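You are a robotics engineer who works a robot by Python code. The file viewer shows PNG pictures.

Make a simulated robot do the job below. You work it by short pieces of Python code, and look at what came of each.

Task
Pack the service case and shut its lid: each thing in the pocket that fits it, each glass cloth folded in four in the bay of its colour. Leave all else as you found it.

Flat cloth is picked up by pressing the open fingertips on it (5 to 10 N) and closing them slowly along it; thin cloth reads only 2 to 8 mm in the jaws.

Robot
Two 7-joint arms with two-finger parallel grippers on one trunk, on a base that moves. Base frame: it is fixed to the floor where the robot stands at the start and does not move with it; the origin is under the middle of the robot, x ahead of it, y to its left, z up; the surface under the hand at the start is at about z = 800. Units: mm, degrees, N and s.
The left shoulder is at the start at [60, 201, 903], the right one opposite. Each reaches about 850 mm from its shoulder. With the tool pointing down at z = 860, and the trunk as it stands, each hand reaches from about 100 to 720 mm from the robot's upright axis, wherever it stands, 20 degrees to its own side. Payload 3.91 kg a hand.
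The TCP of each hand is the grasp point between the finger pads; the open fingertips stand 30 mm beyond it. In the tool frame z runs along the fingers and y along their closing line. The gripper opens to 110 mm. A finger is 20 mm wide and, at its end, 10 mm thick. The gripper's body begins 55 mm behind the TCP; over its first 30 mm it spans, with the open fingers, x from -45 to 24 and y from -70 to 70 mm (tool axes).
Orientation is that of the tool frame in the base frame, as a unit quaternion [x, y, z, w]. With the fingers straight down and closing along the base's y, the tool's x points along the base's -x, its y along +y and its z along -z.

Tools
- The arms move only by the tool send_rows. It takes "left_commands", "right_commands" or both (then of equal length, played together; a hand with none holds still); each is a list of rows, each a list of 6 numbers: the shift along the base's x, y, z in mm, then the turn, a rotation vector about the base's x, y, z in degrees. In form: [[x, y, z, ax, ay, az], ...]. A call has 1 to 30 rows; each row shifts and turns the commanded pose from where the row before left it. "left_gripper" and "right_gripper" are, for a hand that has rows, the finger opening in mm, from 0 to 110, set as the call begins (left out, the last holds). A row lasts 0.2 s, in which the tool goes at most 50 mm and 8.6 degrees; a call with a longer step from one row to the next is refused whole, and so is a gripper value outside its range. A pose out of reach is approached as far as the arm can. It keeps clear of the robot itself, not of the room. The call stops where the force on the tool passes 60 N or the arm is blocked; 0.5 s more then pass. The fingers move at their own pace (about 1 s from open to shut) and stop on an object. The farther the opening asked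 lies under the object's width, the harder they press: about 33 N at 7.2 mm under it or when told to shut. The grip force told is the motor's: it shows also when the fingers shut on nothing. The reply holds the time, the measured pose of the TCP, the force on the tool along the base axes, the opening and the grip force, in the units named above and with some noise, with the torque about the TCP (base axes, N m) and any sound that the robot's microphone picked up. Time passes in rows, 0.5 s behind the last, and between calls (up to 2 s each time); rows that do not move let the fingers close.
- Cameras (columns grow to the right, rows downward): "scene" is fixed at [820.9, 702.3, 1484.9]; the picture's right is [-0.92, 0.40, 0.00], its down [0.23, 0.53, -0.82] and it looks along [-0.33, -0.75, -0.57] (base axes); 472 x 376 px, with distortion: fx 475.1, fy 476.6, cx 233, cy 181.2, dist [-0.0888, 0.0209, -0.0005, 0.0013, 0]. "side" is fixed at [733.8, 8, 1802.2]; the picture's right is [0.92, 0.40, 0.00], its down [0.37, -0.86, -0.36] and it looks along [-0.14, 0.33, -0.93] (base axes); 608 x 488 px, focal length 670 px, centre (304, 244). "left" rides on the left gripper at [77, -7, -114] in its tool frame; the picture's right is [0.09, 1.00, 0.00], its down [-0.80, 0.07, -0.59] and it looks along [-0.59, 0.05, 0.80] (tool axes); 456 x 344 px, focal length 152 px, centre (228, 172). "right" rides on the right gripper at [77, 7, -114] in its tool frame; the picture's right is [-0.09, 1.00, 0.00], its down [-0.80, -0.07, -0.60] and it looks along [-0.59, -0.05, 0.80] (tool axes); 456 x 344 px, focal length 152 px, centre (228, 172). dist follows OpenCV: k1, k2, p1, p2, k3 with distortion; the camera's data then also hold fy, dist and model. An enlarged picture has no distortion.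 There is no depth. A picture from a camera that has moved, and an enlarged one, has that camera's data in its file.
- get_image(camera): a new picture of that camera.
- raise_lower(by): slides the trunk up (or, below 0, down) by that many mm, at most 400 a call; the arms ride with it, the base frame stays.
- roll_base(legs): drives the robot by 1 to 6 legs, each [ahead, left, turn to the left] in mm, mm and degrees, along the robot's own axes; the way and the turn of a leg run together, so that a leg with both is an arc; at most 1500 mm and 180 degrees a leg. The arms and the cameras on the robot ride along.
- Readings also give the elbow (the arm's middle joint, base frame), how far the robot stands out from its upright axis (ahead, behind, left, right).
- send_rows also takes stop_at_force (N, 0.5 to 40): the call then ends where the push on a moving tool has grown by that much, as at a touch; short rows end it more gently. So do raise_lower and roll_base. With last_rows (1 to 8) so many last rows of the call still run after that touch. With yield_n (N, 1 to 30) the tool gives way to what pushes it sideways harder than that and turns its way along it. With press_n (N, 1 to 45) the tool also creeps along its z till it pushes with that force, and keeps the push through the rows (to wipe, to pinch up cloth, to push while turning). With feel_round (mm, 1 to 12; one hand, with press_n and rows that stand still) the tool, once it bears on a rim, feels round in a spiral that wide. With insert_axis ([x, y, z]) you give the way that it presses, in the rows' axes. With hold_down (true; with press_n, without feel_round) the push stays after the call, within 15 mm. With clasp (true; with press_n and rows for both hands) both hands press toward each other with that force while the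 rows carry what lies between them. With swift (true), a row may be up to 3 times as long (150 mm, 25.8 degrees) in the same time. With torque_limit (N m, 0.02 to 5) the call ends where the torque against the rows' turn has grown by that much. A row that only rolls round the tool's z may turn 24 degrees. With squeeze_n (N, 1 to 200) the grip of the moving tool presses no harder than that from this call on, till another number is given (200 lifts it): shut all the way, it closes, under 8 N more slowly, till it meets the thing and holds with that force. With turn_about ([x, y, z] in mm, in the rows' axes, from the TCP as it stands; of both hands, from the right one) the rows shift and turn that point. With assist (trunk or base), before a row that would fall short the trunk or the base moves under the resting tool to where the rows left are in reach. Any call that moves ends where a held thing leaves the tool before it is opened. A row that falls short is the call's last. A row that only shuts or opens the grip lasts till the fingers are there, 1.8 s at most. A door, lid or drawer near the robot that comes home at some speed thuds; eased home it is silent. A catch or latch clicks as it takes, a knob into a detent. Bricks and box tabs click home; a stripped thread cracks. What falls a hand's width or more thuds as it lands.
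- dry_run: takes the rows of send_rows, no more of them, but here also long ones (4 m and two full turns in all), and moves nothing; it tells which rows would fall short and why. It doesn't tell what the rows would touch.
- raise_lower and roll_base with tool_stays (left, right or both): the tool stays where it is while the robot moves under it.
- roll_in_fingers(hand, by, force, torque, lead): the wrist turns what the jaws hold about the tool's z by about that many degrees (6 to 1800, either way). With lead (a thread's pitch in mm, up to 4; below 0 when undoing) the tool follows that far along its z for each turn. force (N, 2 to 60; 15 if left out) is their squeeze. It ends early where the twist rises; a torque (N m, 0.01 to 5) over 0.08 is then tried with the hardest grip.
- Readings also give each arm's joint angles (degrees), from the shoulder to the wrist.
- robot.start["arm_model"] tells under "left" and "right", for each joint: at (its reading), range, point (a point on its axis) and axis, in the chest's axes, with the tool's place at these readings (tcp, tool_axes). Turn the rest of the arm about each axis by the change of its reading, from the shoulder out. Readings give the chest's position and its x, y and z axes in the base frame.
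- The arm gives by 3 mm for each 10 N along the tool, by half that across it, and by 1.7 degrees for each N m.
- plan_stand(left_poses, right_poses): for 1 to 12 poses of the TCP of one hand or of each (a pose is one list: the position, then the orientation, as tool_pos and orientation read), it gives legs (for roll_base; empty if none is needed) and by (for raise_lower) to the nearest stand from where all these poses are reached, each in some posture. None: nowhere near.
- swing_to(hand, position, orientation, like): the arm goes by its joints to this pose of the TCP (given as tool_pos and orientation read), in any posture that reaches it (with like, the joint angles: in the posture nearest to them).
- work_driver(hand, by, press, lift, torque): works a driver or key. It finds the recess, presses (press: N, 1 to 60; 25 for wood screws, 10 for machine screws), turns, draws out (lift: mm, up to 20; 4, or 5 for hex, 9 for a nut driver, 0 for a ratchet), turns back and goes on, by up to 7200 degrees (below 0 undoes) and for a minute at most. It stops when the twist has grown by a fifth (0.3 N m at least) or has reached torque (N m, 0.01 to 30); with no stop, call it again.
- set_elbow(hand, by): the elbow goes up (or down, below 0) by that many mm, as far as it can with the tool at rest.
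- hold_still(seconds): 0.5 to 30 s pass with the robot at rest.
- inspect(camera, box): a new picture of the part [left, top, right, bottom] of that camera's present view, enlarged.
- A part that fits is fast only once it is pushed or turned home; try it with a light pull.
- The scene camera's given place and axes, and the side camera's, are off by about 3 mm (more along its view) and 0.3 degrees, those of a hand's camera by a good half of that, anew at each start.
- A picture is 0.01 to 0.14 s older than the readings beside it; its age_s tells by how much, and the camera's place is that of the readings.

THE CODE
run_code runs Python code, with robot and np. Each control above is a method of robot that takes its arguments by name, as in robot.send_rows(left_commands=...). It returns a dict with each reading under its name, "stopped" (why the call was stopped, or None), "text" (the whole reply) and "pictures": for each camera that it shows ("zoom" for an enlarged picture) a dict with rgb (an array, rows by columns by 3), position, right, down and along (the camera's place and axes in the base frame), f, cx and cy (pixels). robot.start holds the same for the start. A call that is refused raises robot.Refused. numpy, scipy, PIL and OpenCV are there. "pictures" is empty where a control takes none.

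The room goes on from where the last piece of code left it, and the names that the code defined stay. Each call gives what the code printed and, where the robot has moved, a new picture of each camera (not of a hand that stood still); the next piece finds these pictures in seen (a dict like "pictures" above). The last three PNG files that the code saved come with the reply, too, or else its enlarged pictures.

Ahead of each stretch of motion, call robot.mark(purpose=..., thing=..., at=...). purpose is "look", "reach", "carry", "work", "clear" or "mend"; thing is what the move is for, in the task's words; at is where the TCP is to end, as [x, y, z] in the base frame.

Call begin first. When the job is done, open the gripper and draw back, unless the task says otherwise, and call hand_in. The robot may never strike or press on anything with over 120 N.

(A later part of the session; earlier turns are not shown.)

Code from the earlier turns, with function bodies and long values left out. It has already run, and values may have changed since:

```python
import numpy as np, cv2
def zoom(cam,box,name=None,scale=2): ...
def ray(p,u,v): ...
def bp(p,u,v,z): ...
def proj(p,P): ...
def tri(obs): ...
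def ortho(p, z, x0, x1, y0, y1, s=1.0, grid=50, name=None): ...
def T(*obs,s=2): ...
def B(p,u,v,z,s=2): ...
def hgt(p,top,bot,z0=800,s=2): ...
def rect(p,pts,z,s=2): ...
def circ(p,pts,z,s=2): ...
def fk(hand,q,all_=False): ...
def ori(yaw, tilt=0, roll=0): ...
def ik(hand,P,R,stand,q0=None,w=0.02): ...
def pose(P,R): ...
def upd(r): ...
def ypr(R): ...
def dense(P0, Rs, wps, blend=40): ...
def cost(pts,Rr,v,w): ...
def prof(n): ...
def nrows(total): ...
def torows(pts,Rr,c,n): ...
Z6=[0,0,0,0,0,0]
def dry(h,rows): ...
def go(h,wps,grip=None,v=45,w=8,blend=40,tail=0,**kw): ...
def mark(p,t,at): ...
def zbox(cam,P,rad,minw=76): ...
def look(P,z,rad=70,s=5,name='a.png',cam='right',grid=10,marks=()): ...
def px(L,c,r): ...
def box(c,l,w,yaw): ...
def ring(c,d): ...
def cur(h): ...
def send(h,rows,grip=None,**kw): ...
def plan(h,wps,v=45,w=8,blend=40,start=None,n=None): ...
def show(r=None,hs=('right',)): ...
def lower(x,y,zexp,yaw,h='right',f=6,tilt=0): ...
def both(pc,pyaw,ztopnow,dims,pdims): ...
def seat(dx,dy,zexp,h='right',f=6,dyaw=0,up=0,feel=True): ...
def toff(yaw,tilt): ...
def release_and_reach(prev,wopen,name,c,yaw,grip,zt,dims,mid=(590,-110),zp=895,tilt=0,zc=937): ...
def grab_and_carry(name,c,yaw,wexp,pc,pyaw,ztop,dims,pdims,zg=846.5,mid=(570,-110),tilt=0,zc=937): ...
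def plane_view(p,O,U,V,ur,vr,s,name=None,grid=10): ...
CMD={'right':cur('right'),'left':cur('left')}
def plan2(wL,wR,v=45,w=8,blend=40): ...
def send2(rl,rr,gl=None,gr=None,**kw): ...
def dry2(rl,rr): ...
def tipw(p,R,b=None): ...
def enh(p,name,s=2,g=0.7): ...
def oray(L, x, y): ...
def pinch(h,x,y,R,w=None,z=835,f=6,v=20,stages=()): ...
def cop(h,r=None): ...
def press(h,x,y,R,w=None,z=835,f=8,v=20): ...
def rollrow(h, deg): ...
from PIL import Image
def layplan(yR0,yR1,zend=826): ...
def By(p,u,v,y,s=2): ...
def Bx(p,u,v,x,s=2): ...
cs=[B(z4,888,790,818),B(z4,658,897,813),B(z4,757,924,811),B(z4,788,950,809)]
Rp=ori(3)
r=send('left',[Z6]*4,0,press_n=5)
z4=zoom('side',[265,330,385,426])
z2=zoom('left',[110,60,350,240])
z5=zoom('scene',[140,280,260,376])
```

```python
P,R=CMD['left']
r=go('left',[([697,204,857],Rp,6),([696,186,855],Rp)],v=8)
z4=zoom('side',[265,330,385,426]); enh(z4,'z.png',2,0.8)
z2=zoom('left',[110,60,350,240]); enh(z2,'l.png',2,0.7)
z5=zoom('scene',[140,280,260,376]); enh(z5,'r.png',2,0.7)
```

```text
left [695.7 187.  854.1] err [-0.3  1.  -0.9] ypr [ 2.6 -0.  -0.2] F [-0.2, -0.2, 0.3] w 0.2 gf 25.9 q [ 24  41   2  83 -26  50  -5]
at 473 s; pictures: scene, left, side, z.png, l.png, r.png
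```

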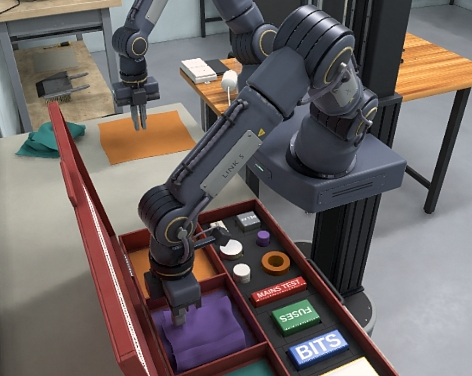

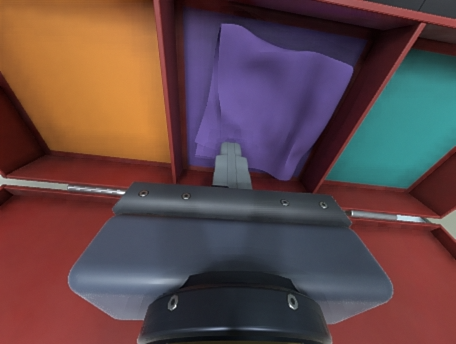

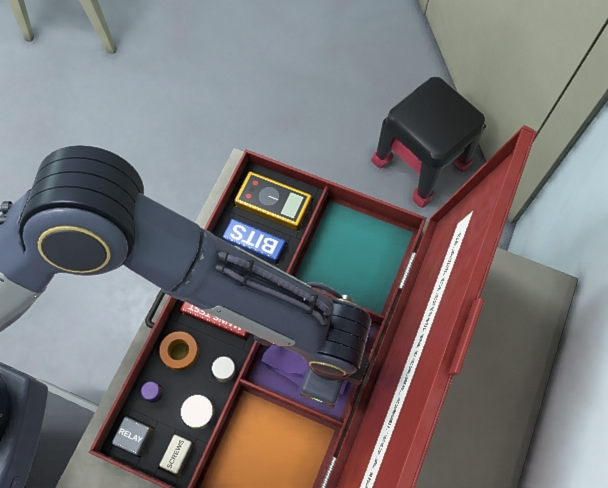

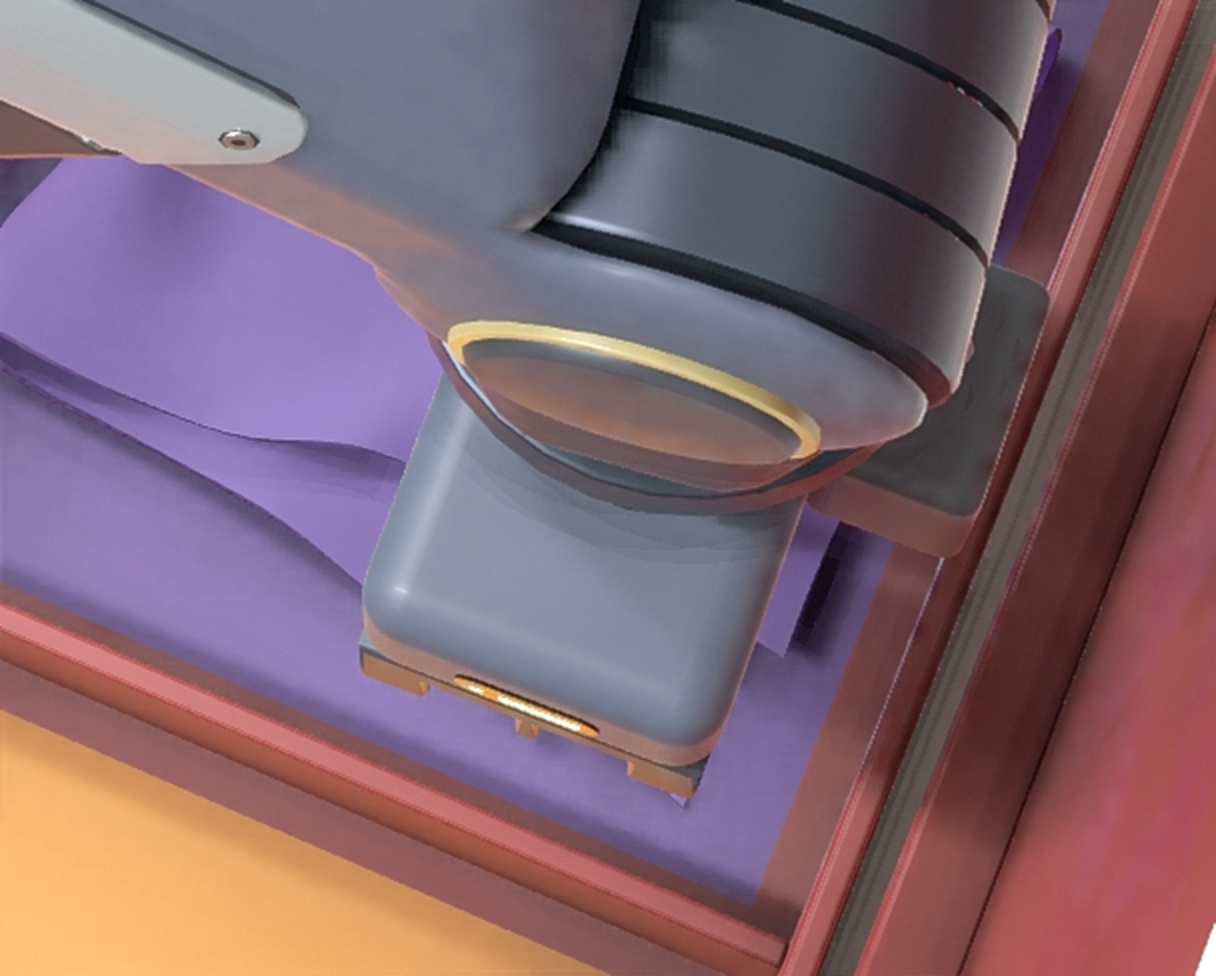

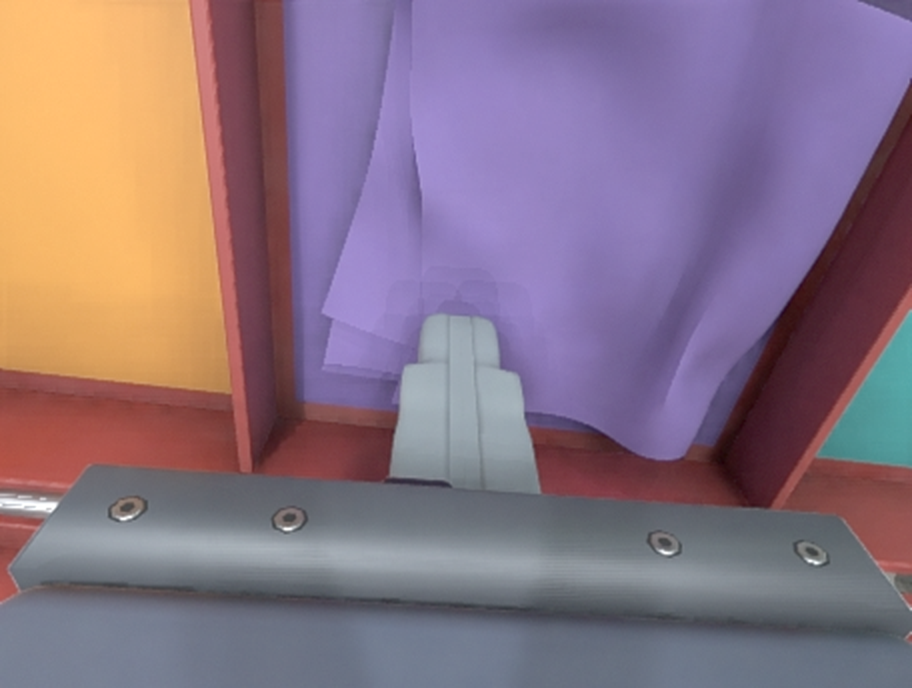

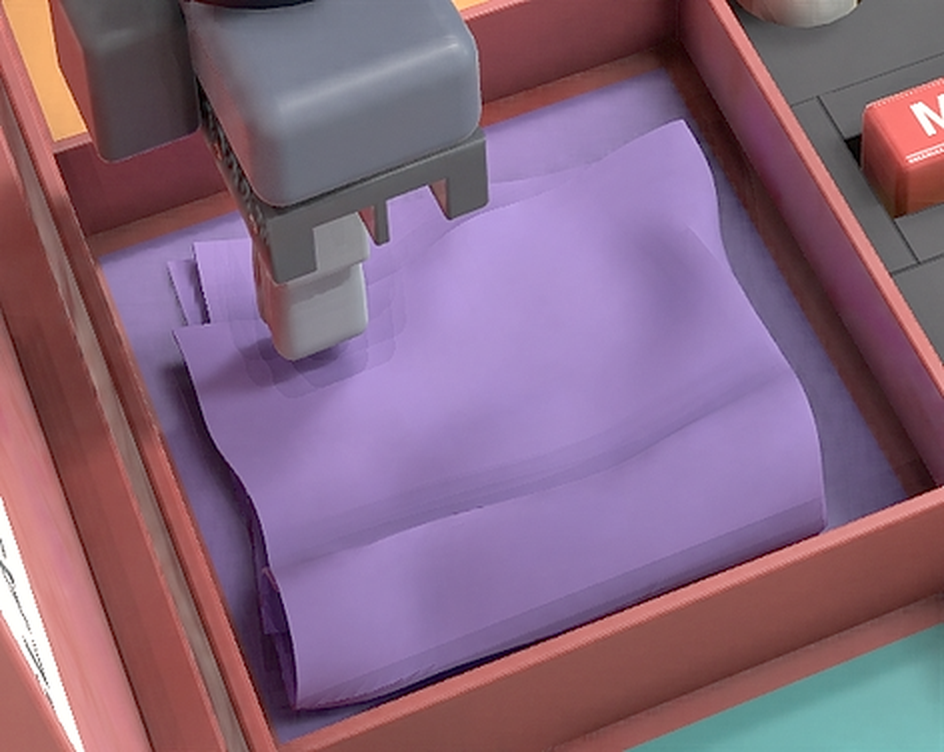

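```python
print('top',T((z5,173,331),(z4,783,657)))
print('4th',T((z5,168,263),(z4,686,805)))
print('3rd',T((z5,192,243),(z2,323,365)))
print('2nd',B(z2,322,315,813))
print('loop',T((z5,270,570),(z2,670,458)), B(z5,297,708,812))
pl=robot.get_image(camera='left')['pictures']['left']
ortho(pl,814,570,750,110,300,4,10,'r.png');
```

```text
top (array([724.4, 168.2, 815.4]), [array([-2.4,  0.7]), array([-3.2, -2. ])])
4th (array([719.3, 144.3, 809.4]), [array([-2.8,  0.8]), array([-3.8, -2.4])])
3rd (array([711.9, 149.6, 817.8]), [array([2.4, 2. ]), array([-1.8,  1.5])])
2nd [696.7 149.5 813. ]
loop (array([722.1, 254. , 836.1]), [array([9.9, 3.5]), array([-5.2,  5.2])]) [726.7 267.4 812. ]
at 473 s; pictures: r.png
```

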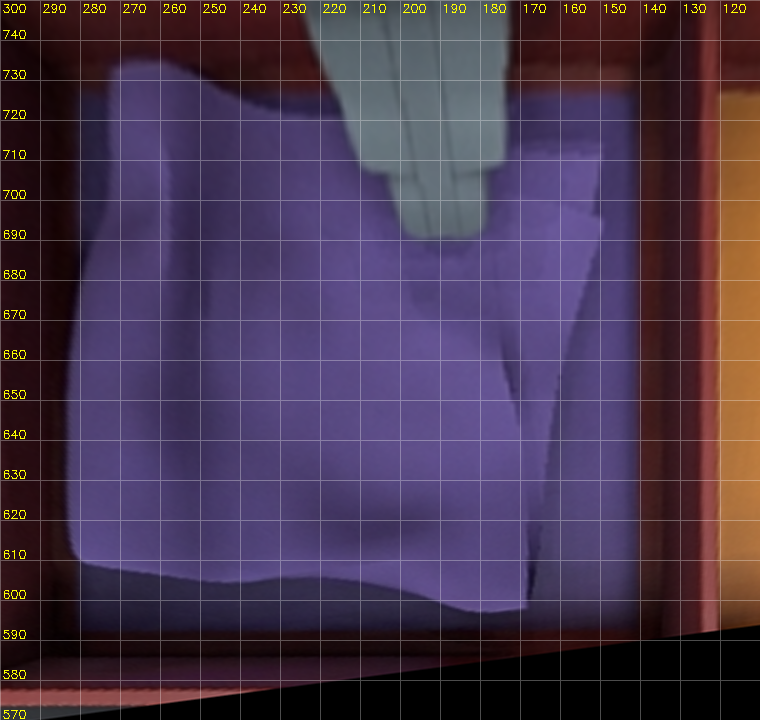

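```python
r=go('left',[tipw([697,215,852],Rp,20),tipw([699,277,850],Rp,8),tipw([699,276,832],Rp,6),tipw([699,250,818],Rp,6),tipw([698,238,817],Rp)],v=14)
z5=zoom('scene',[140,280,260,376]); enh(z5,'a.png',2,0.7)
mark('clear','purple glass cloth',[640,150,960])
r=go('left',[tipw([697,238,860],Rp,15),tipw([630,140,930],ori(-20))],v=28)
z4=zoom('side',[245,300,385,412]); enh(z4,'z.png',2,0.8)
z5=zoom('scene',[140,280,260,376]); enh(z5,'r.png',2,0.7)
```

```text
left [697.6 237.9 846.7] err [-0.4 -0.1 -0.3] ypr [2.6 0.1 0. ] F [-0.5, 0.8, 1.0] w 0.2 gf 26.2 q [ 30  44   2  76 -24  52 -13]
left [630.  139.2 959.6] err [-0.  -0.8 -0.4] ypr [-20.5  -0.    0.1] F [0.4, -0.8, 0.4] w 0.2 gf 25.5 q [ 22  21   7  99 -27  57 -22]
at 478 s; pictures: scene, left, side, a.png, z.png, r.png
```

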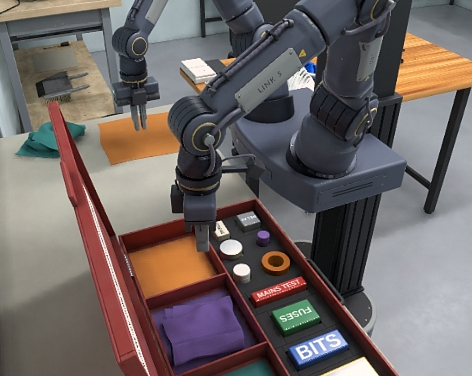

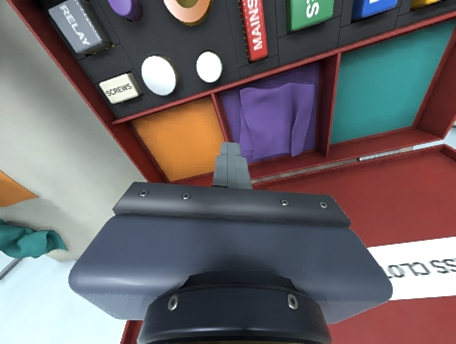

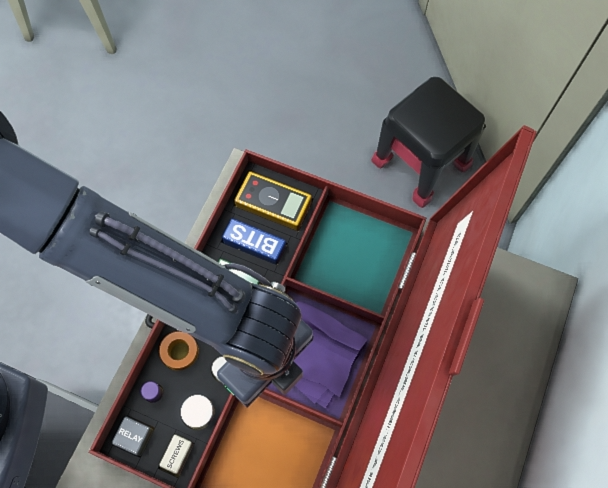

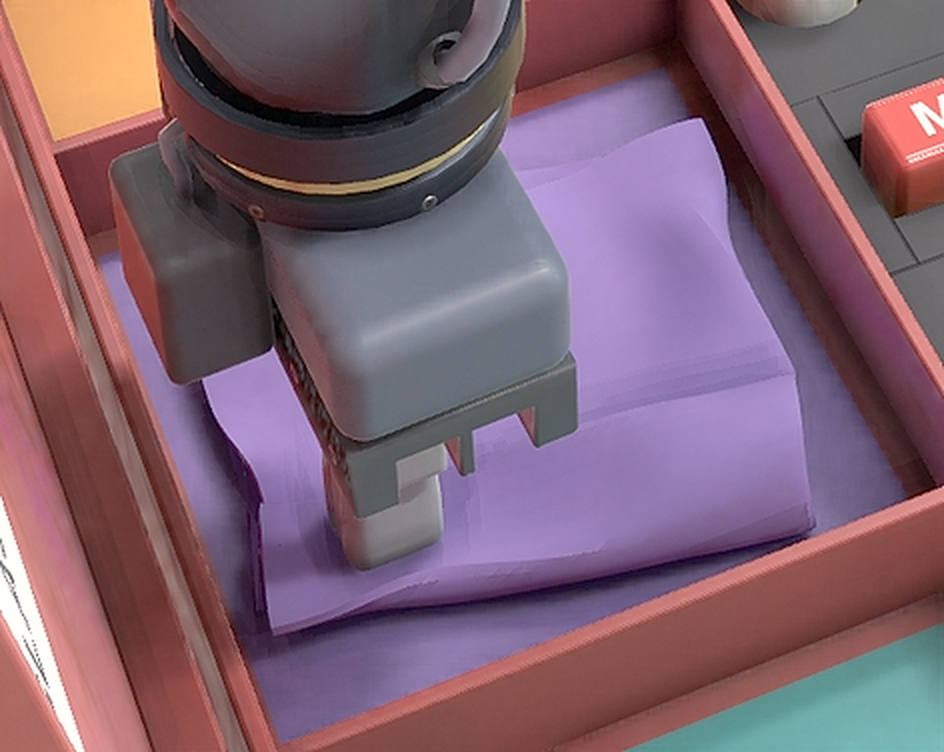

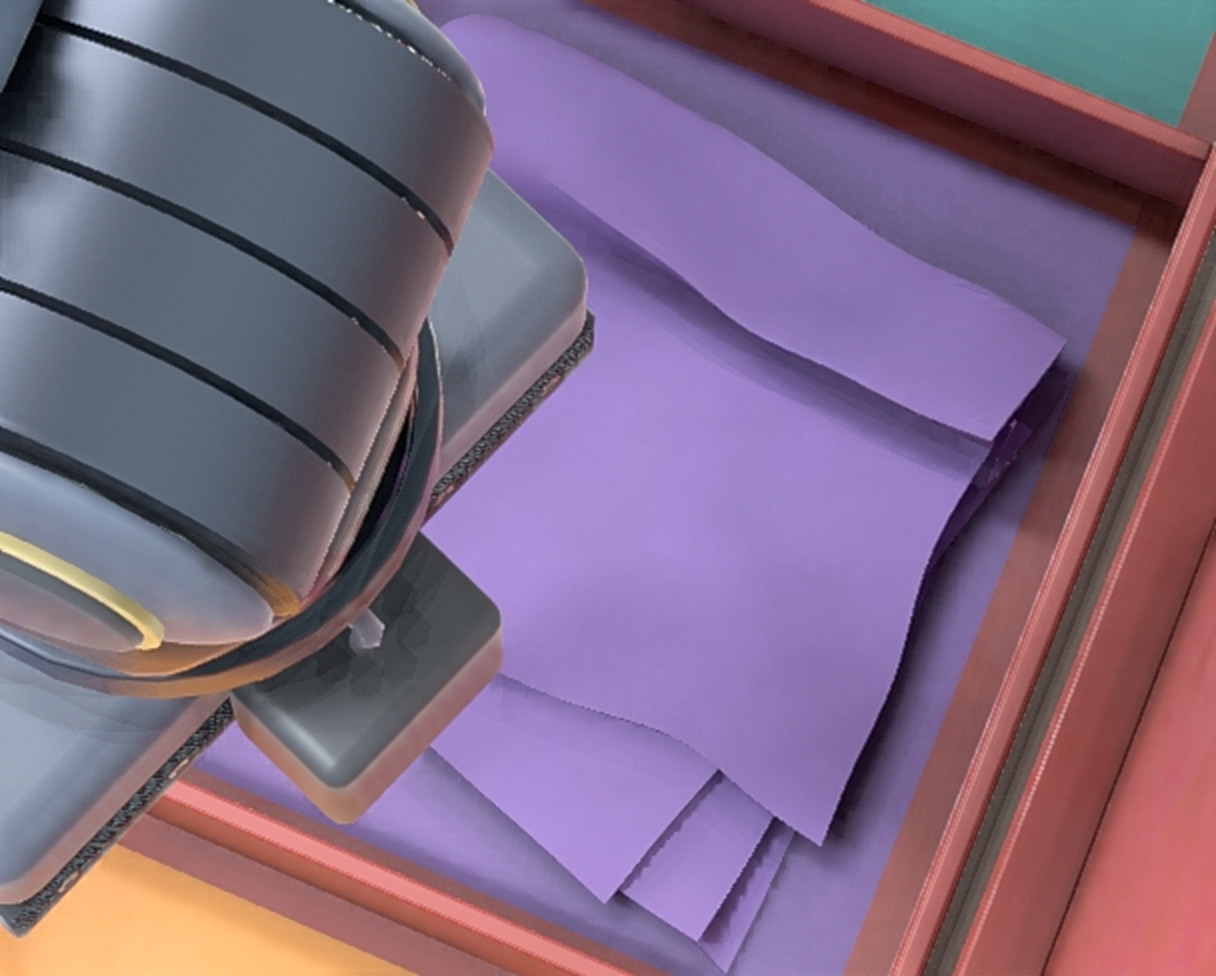

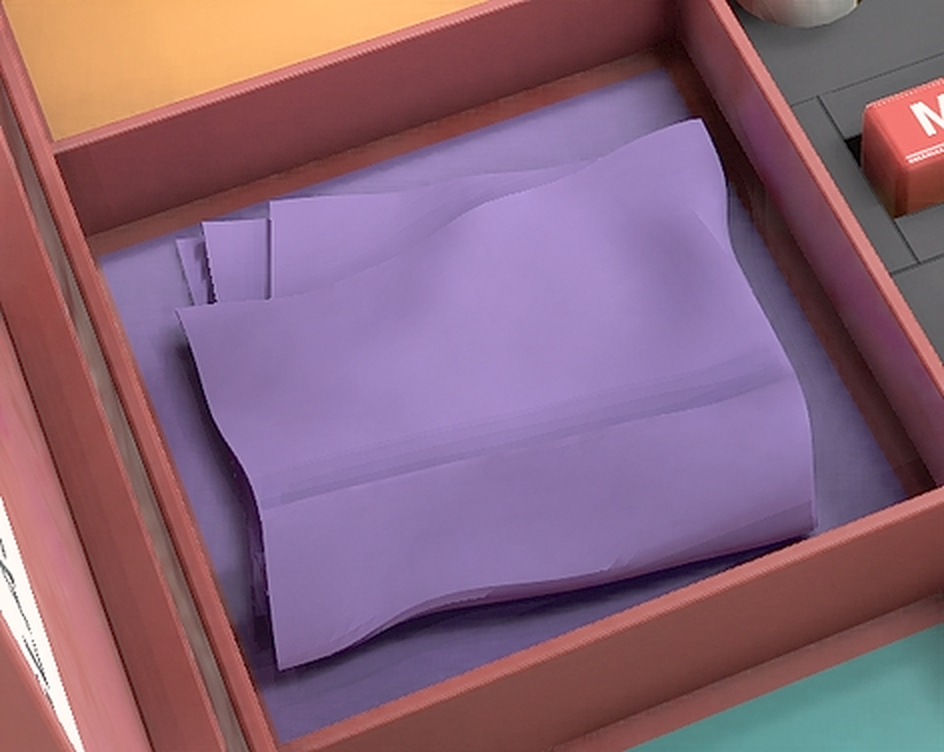

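```python
print('top',T((z5,177,311),(z4,822,846)))
print('2nd',T((z5,269,201),(z4,606,903)))
print('3rd',T((z5,202,222),(z4,701,941)))
print('4th',T((z5,177,240),(z4,727,972)))
print('pleat',T((z5,262,509),(z4,992,441)),T((z5,279,668),(z4,1066,342)))
z4b=zoom('side',[275,335,375,415])
a=ortho(z4b,812,640,745,120,260,6,10); b=ortho(z5,812,640,745,120,260,6,10)
Image.fromarray(np.vstack([a,b])).save('r.png')
```

```text
top (array([722.2, 163.3, 815.5]), [array([-2.7,  0.8]), array([-3.1, -1.9])])
2nd (array([692.8, 140.6, 814.5]), [array([-2.1,  0.6]), array([-2.5, -1.6])])
3rd (array([709.5, 141. , 815.5]), [array([-2.7,  0.8]), array([-3.2, -2. ])])
4th (array([715.4, 138.8, 809.6]), [array([-2.6,  0.7]), array([-3.1, -1.9])])
pleat (array([723.2, 234. , 833.3]), [array([-3. ,  0.9]), array([-3.2, -2. ])]) (array([728.7, 259.3, 815.3]), [array([-2.4,  0.8]), array([-2.5, -1.5])])
at 478 s; pictures: r.png
```

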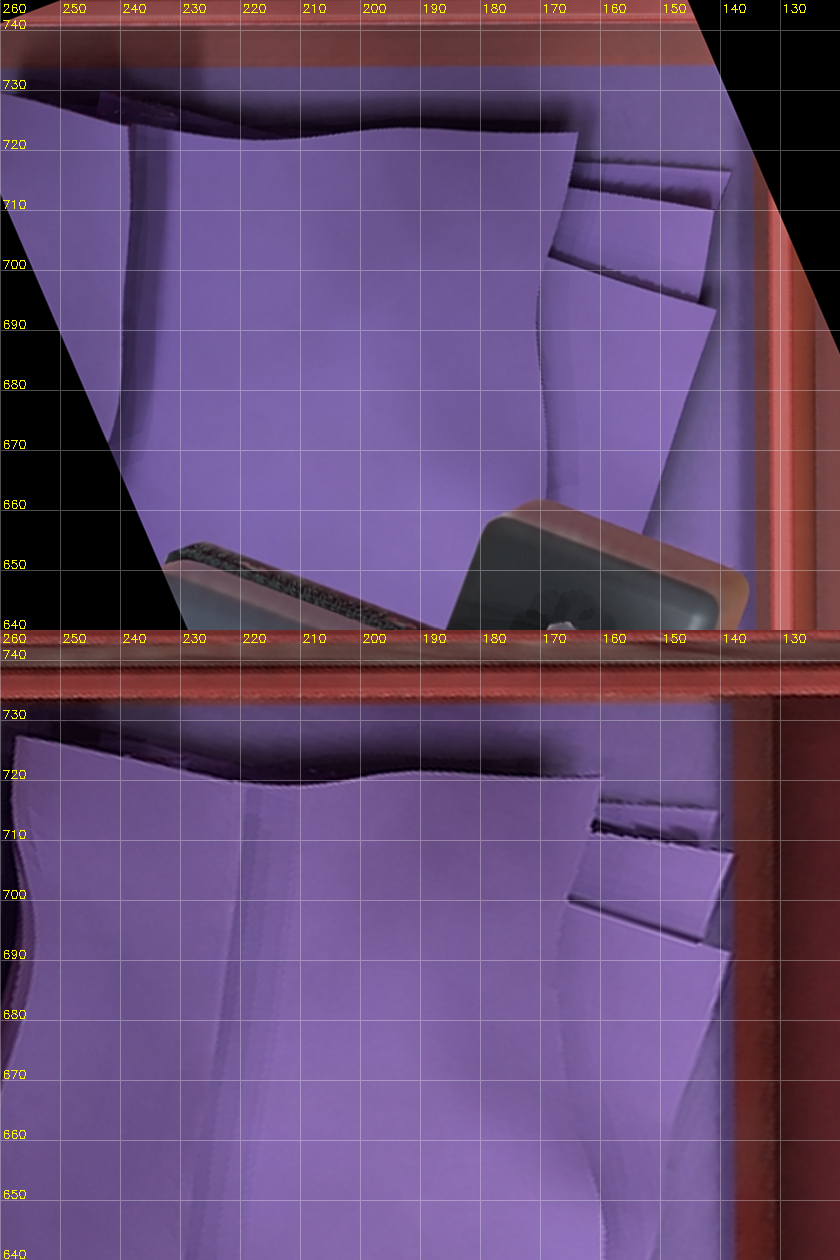

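```python
Rp=ori(-15,0,1)
mark('mend','purple glass cloth',[699,170,843])
r=go('left',[tipw([698,170,860],Rp,25),tipw([699,170.3,817],Rp)],grip=36,v=25)
r=send('left',[Z6]*3,press_n=4); show(r,('left',)); print(cop('left'))
z2=zoom('left',[110,60,350,240]); enh(z2,'l.png',2,0.7)
z5=zoom('scene',[140,280,260,376]); enh(z5,'r.png',2,0.7)
```

```text
left [698.6 170.1 848.1] err [-0.3  0.3  1.1] ypr [-15.2  -0.3   0.7] F [-0.1, 0.4, -0.7] w 36.0 gf 0.0 q [ 25  42   5  85 -30  50 -17]
left [697.4 170.1 843.3] err [0. 0. 0.] ypr [-15.1  -0.3   0.6] F [0.5, -0.4, 0.3] w 36.0 gf 0.1 q [ 25  42   5  85 -30  49 -17]
(np.float64(47.5), np.float64(98.2), np.float64(0.3))
at 481 s; pictures: scene, left, side, l.png, r.png
```

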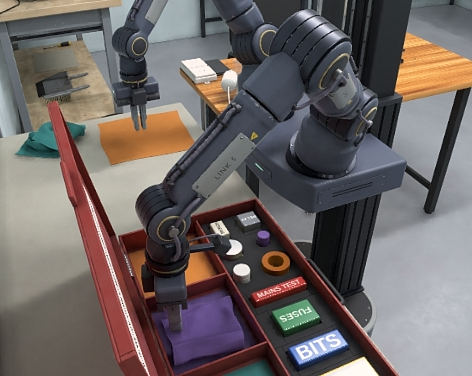

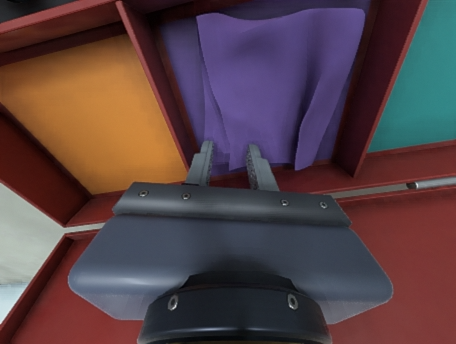

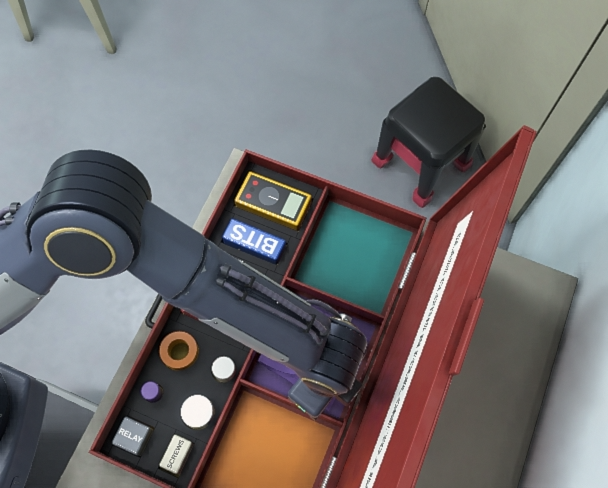

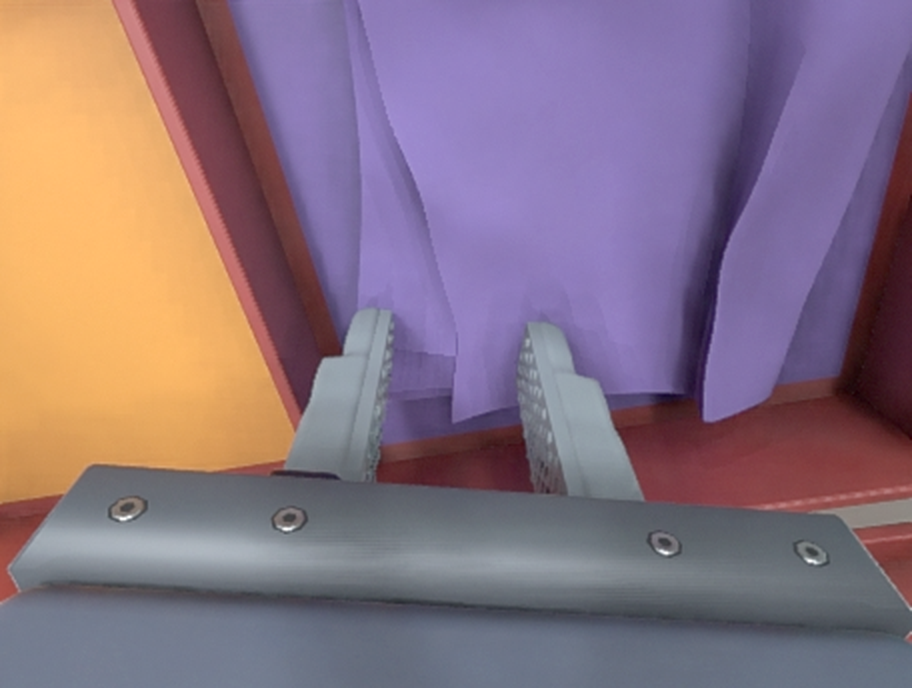

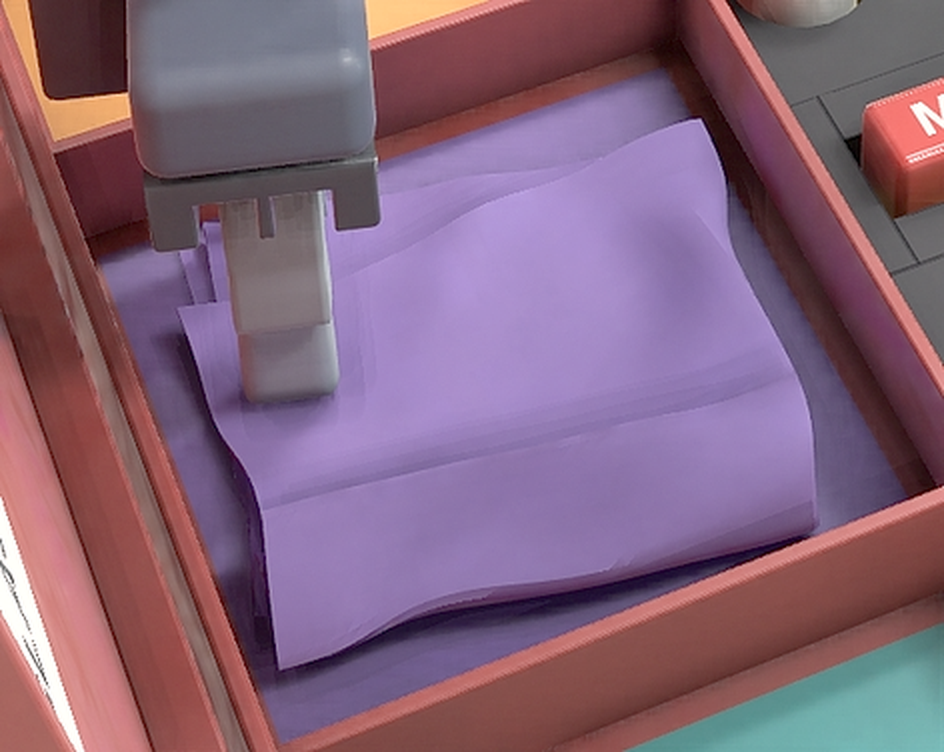

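```python
r=send('left',[Z6]*3,press_n=4); show(r,('left',)); print(cop('left'))
print(r['left_moment'], r['text'])
```

```text
left [697.9 169.8 842.8] err [0. 0. 0.] ypr [-15.2  -0.2   0.9] F [0.7, 0.7, 2.6] w 36.0 gf 0.8 q [ 25  43   4  85 -30  49 -17]
(np.float64(6.5), np.float64(2.1), np.float64(2.6))
[0.04, -0.02, -0.01] clock: 481.8
left_tool_pos: [698.2, 169.2, 843.0]
left_orientation: [0.132, 0.991, 0.008, -0.001]
left_force: [0.7, 0.7, 2.6]
left_mean force: [0.08, 0.19, 1.84]
left_moment: [0.04, -0.02, -0.01]
left_gripper_width: 36.0
left_grasp_force: 0.8
left_joint angles: [24.6, 42.6, 4.5, 84.9, -30.5, 48.6, -17.0]
left_elbow: [465.2, 153.4, 1254.2]
right_tool_pos: [599.2, -421.3, 902.5]
right_orientation: [0.708, -0.706, 0.0, 0.002]
right_force: [-0.5, 0.1, -0.6]
right_mean force: [0.0, -0.07, -0.17]
right_moment: [-0.02, 0.02, -0.01]
right_gripper_width: 7.9
right_grasp_force: 0.0
right_joint angles: [-9.9, 27.7, -8.1, 115.2, -25.3, 41.1, -67.8]
right_elbow: [409.4, -500.5, 1343.4]
left joints allow a turn about the tool's z of: [170.0, -250.0]
trunk travel left (down, up): [-497.0, 93.0]
robot x, y, heading: [192.3, -222.5, -0.3]
stands out: [552.0, 287.0, 450.0, 340.0]
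chest position: [195.1, -219.3, 1052.9]
chest axes: [[1.0, -0.0018, -0.0019], [0.0018, 1.0, -0.0004], [0.0019, 0.0004, 1.0]]
at 482 s; pictures: scene, side
```

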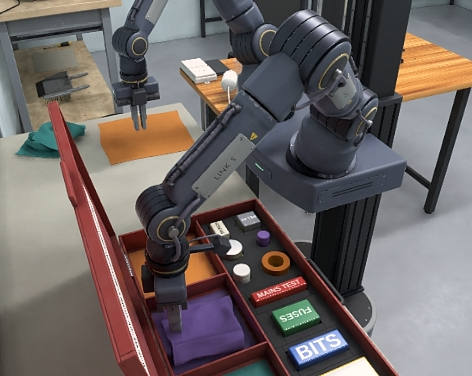

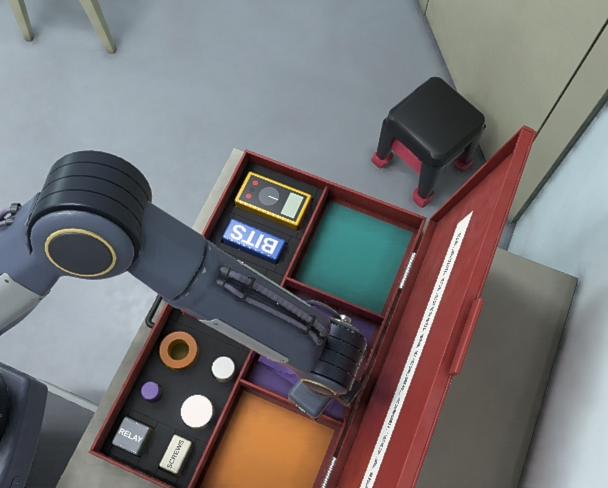

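```python
r=send('left',[rollrow('left',0.7)]+[Z6]*2,press_n=5); print(cop('left'))
u=-np.array([0.26,0.966,0])*4.5/3
r=send('left',[[*map(float,u),0,0,0]]*3,27,press_n=5); show(r,('left',)); print(cop('left'))
z2=zoom('left',[110,60,350,240]); enh(z2,'l.png',2,0.7)
z5=zoom('scene',[140,280,260,376]); enh(z5,'r.png',2,0.7)
```

```text
(np.float64(10.2), np.float64(-2.0), np.float64(4.4))
left [696.5 164.6 841.1] err [0. 0. 0.] ypr [-15.   -0.3   1.5] F [0.1, 0.6, 5.2] w 29.8 gf 0.0 q [ 24  42   4  86 -31  48 -15]
(np.float64(2.6), np.float64(3.4), np.float64(5.2))
at 484 s; pictures: scene, left, side, l.png, r.png
```

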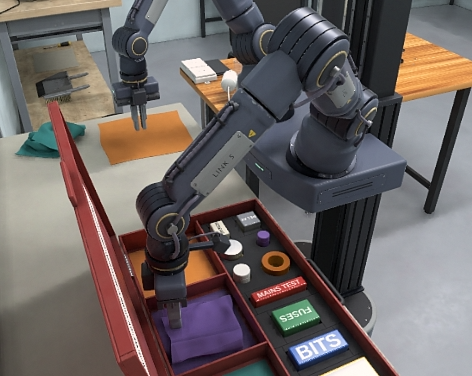

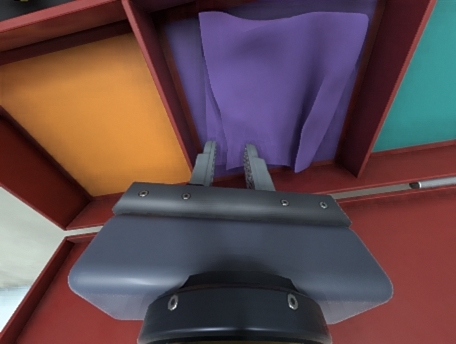

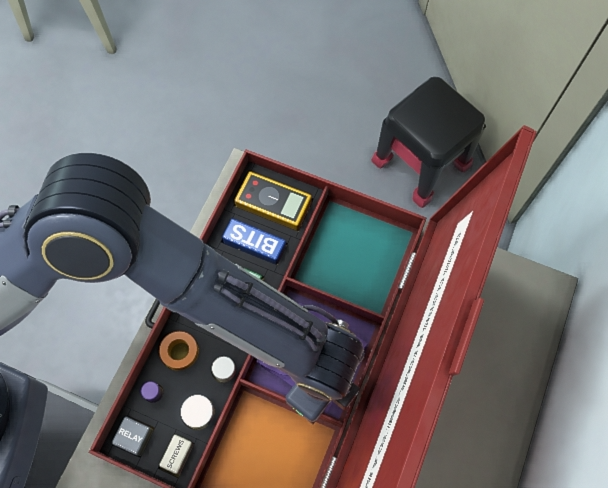

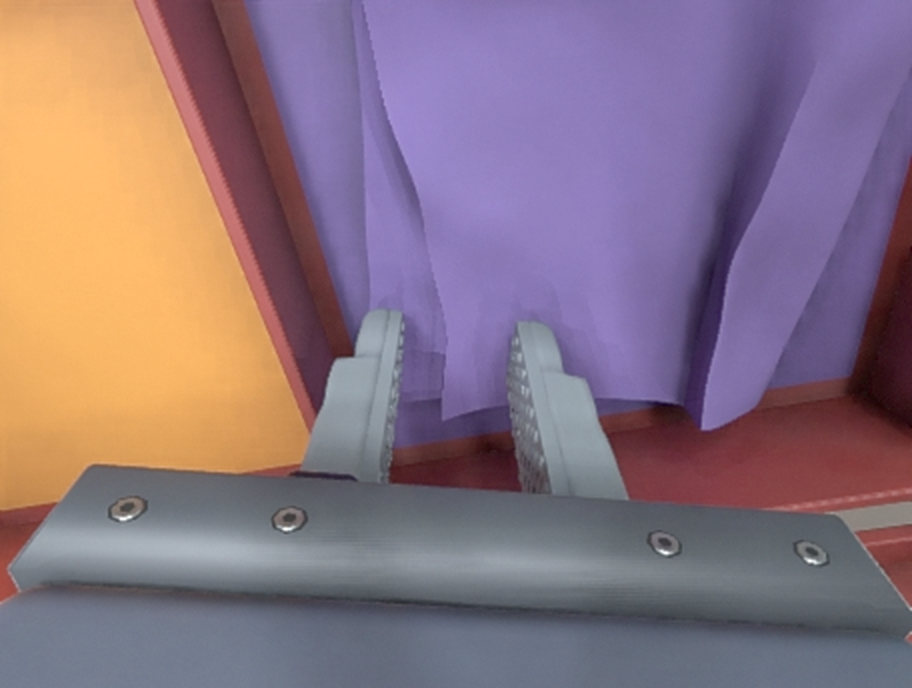

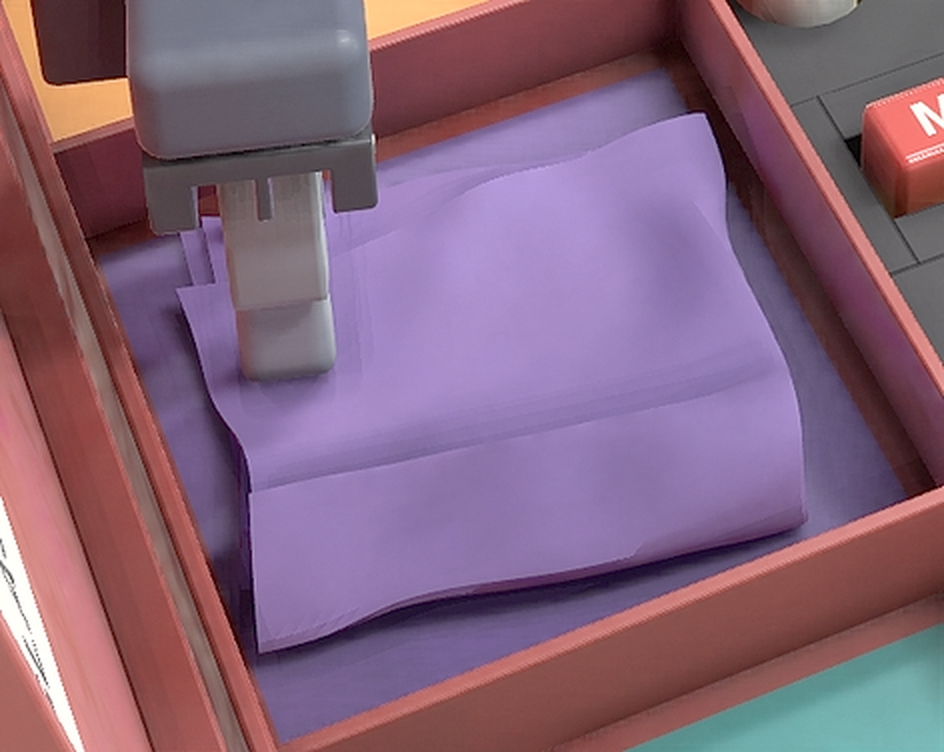

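```python
u=-np.array([0.26,0.966,0])*5/8
r=send('left',[[*map(float,u),0,0,0]]*8+[Z6],15,press_n=5); show(r,('left',)); print(cop('left'))
z2=zoom('left',[110,60,350,240]); enh(z2,'l.png',2,0.7)
z5=zoom('scene',[140,280,260,376]); enh(z5,'r.png',2,0.7)
```

```text
left [695.5 160.7 842.3] err [0. 0. 0.] ypr [-15.3  -0.2   1.5] F [-1.0, 1.0, 5.5] w 14.2 gf 1.2 q [ 23  42   4  87 -32  47 -15]
(np.float64(4.2), np.float64(-4.4), np.float64(5.5))
at 487 s; pictures: scene, left, side, l.png, r.png
```

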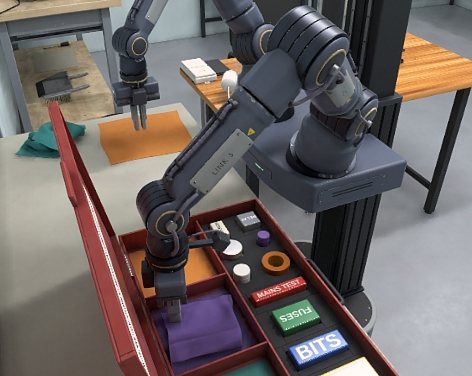

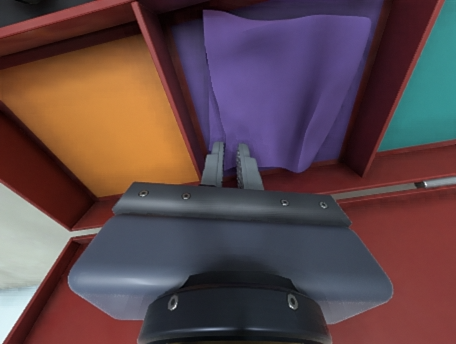

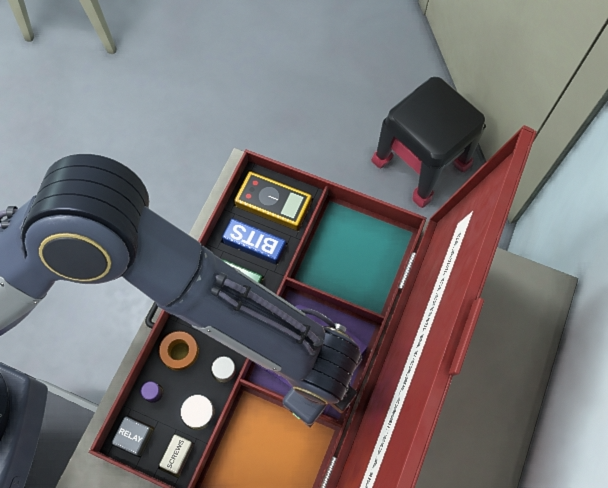

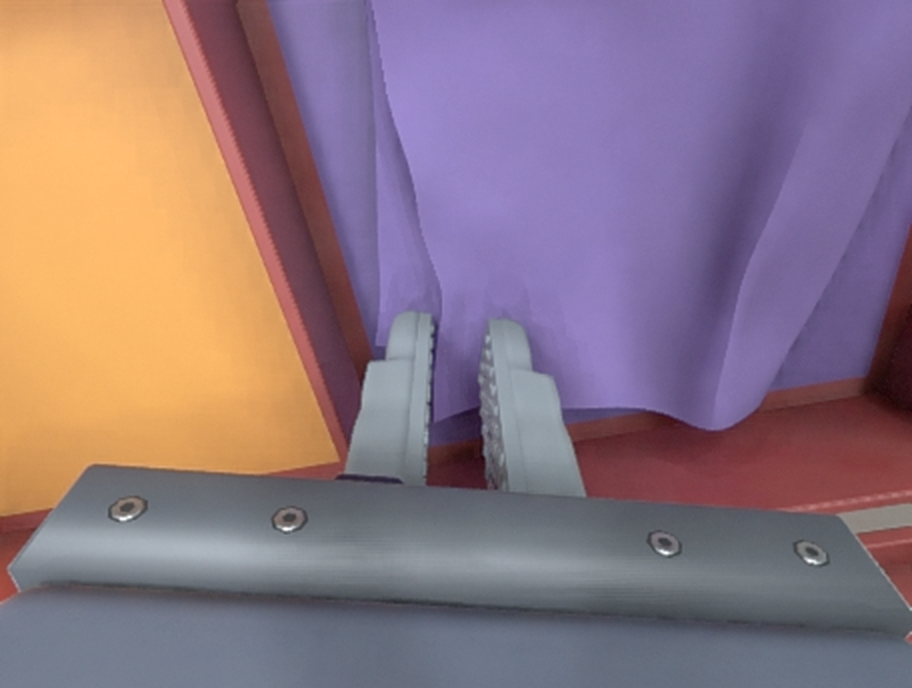

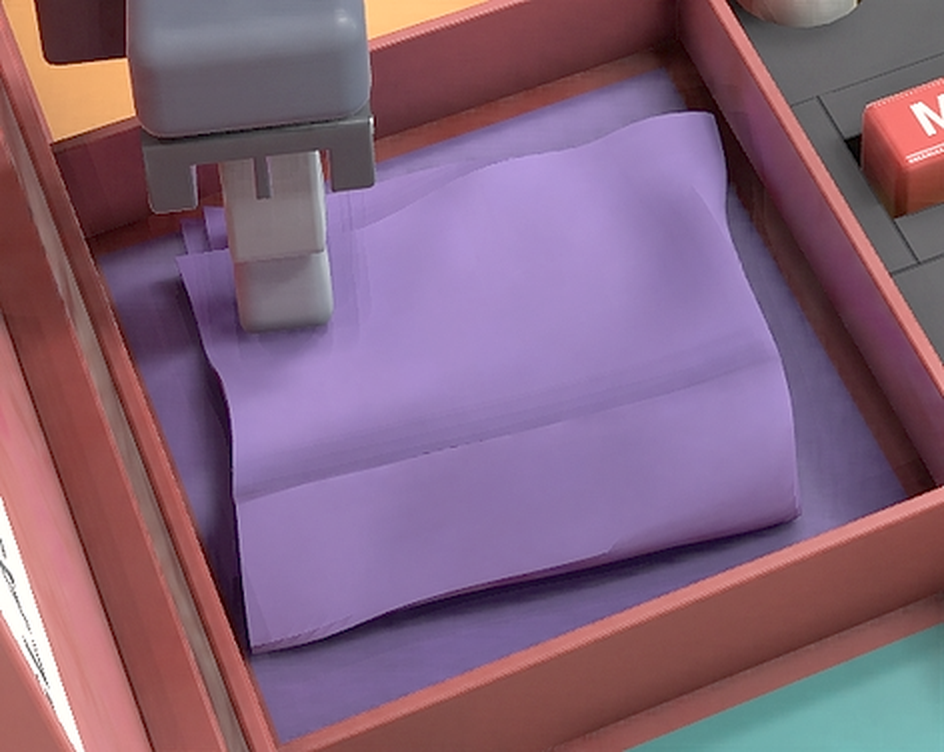

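```python
mark('clear','purple glass cloth',[600,-60,980])
r=go('left',[tipw([695,162,880],Rp,25),([600,-60,985],ori(-45))],v=35)
z4=zoom('side',[245,300,385,412]); enh(z4,'z.png',2,0.8)
z5=zoom('scene',[140,280,260,376]); enh(z5,'r.png',2,0.7)
ortho(z4,813,570,750,110,300,4,10,'l.png');
```

```text
left [599.9 -60.4 980.9] err [-0.1 -0.4 -4.1] ypr [-44.7  -0.    0.1] F [-0.5, 0.4, -0.2] w 14.9 gf 0.1 q [  0  21  17 110 -30  59 -10]
at 491 s; pictures: scene, left, side, z.png, r.png, l.png
```

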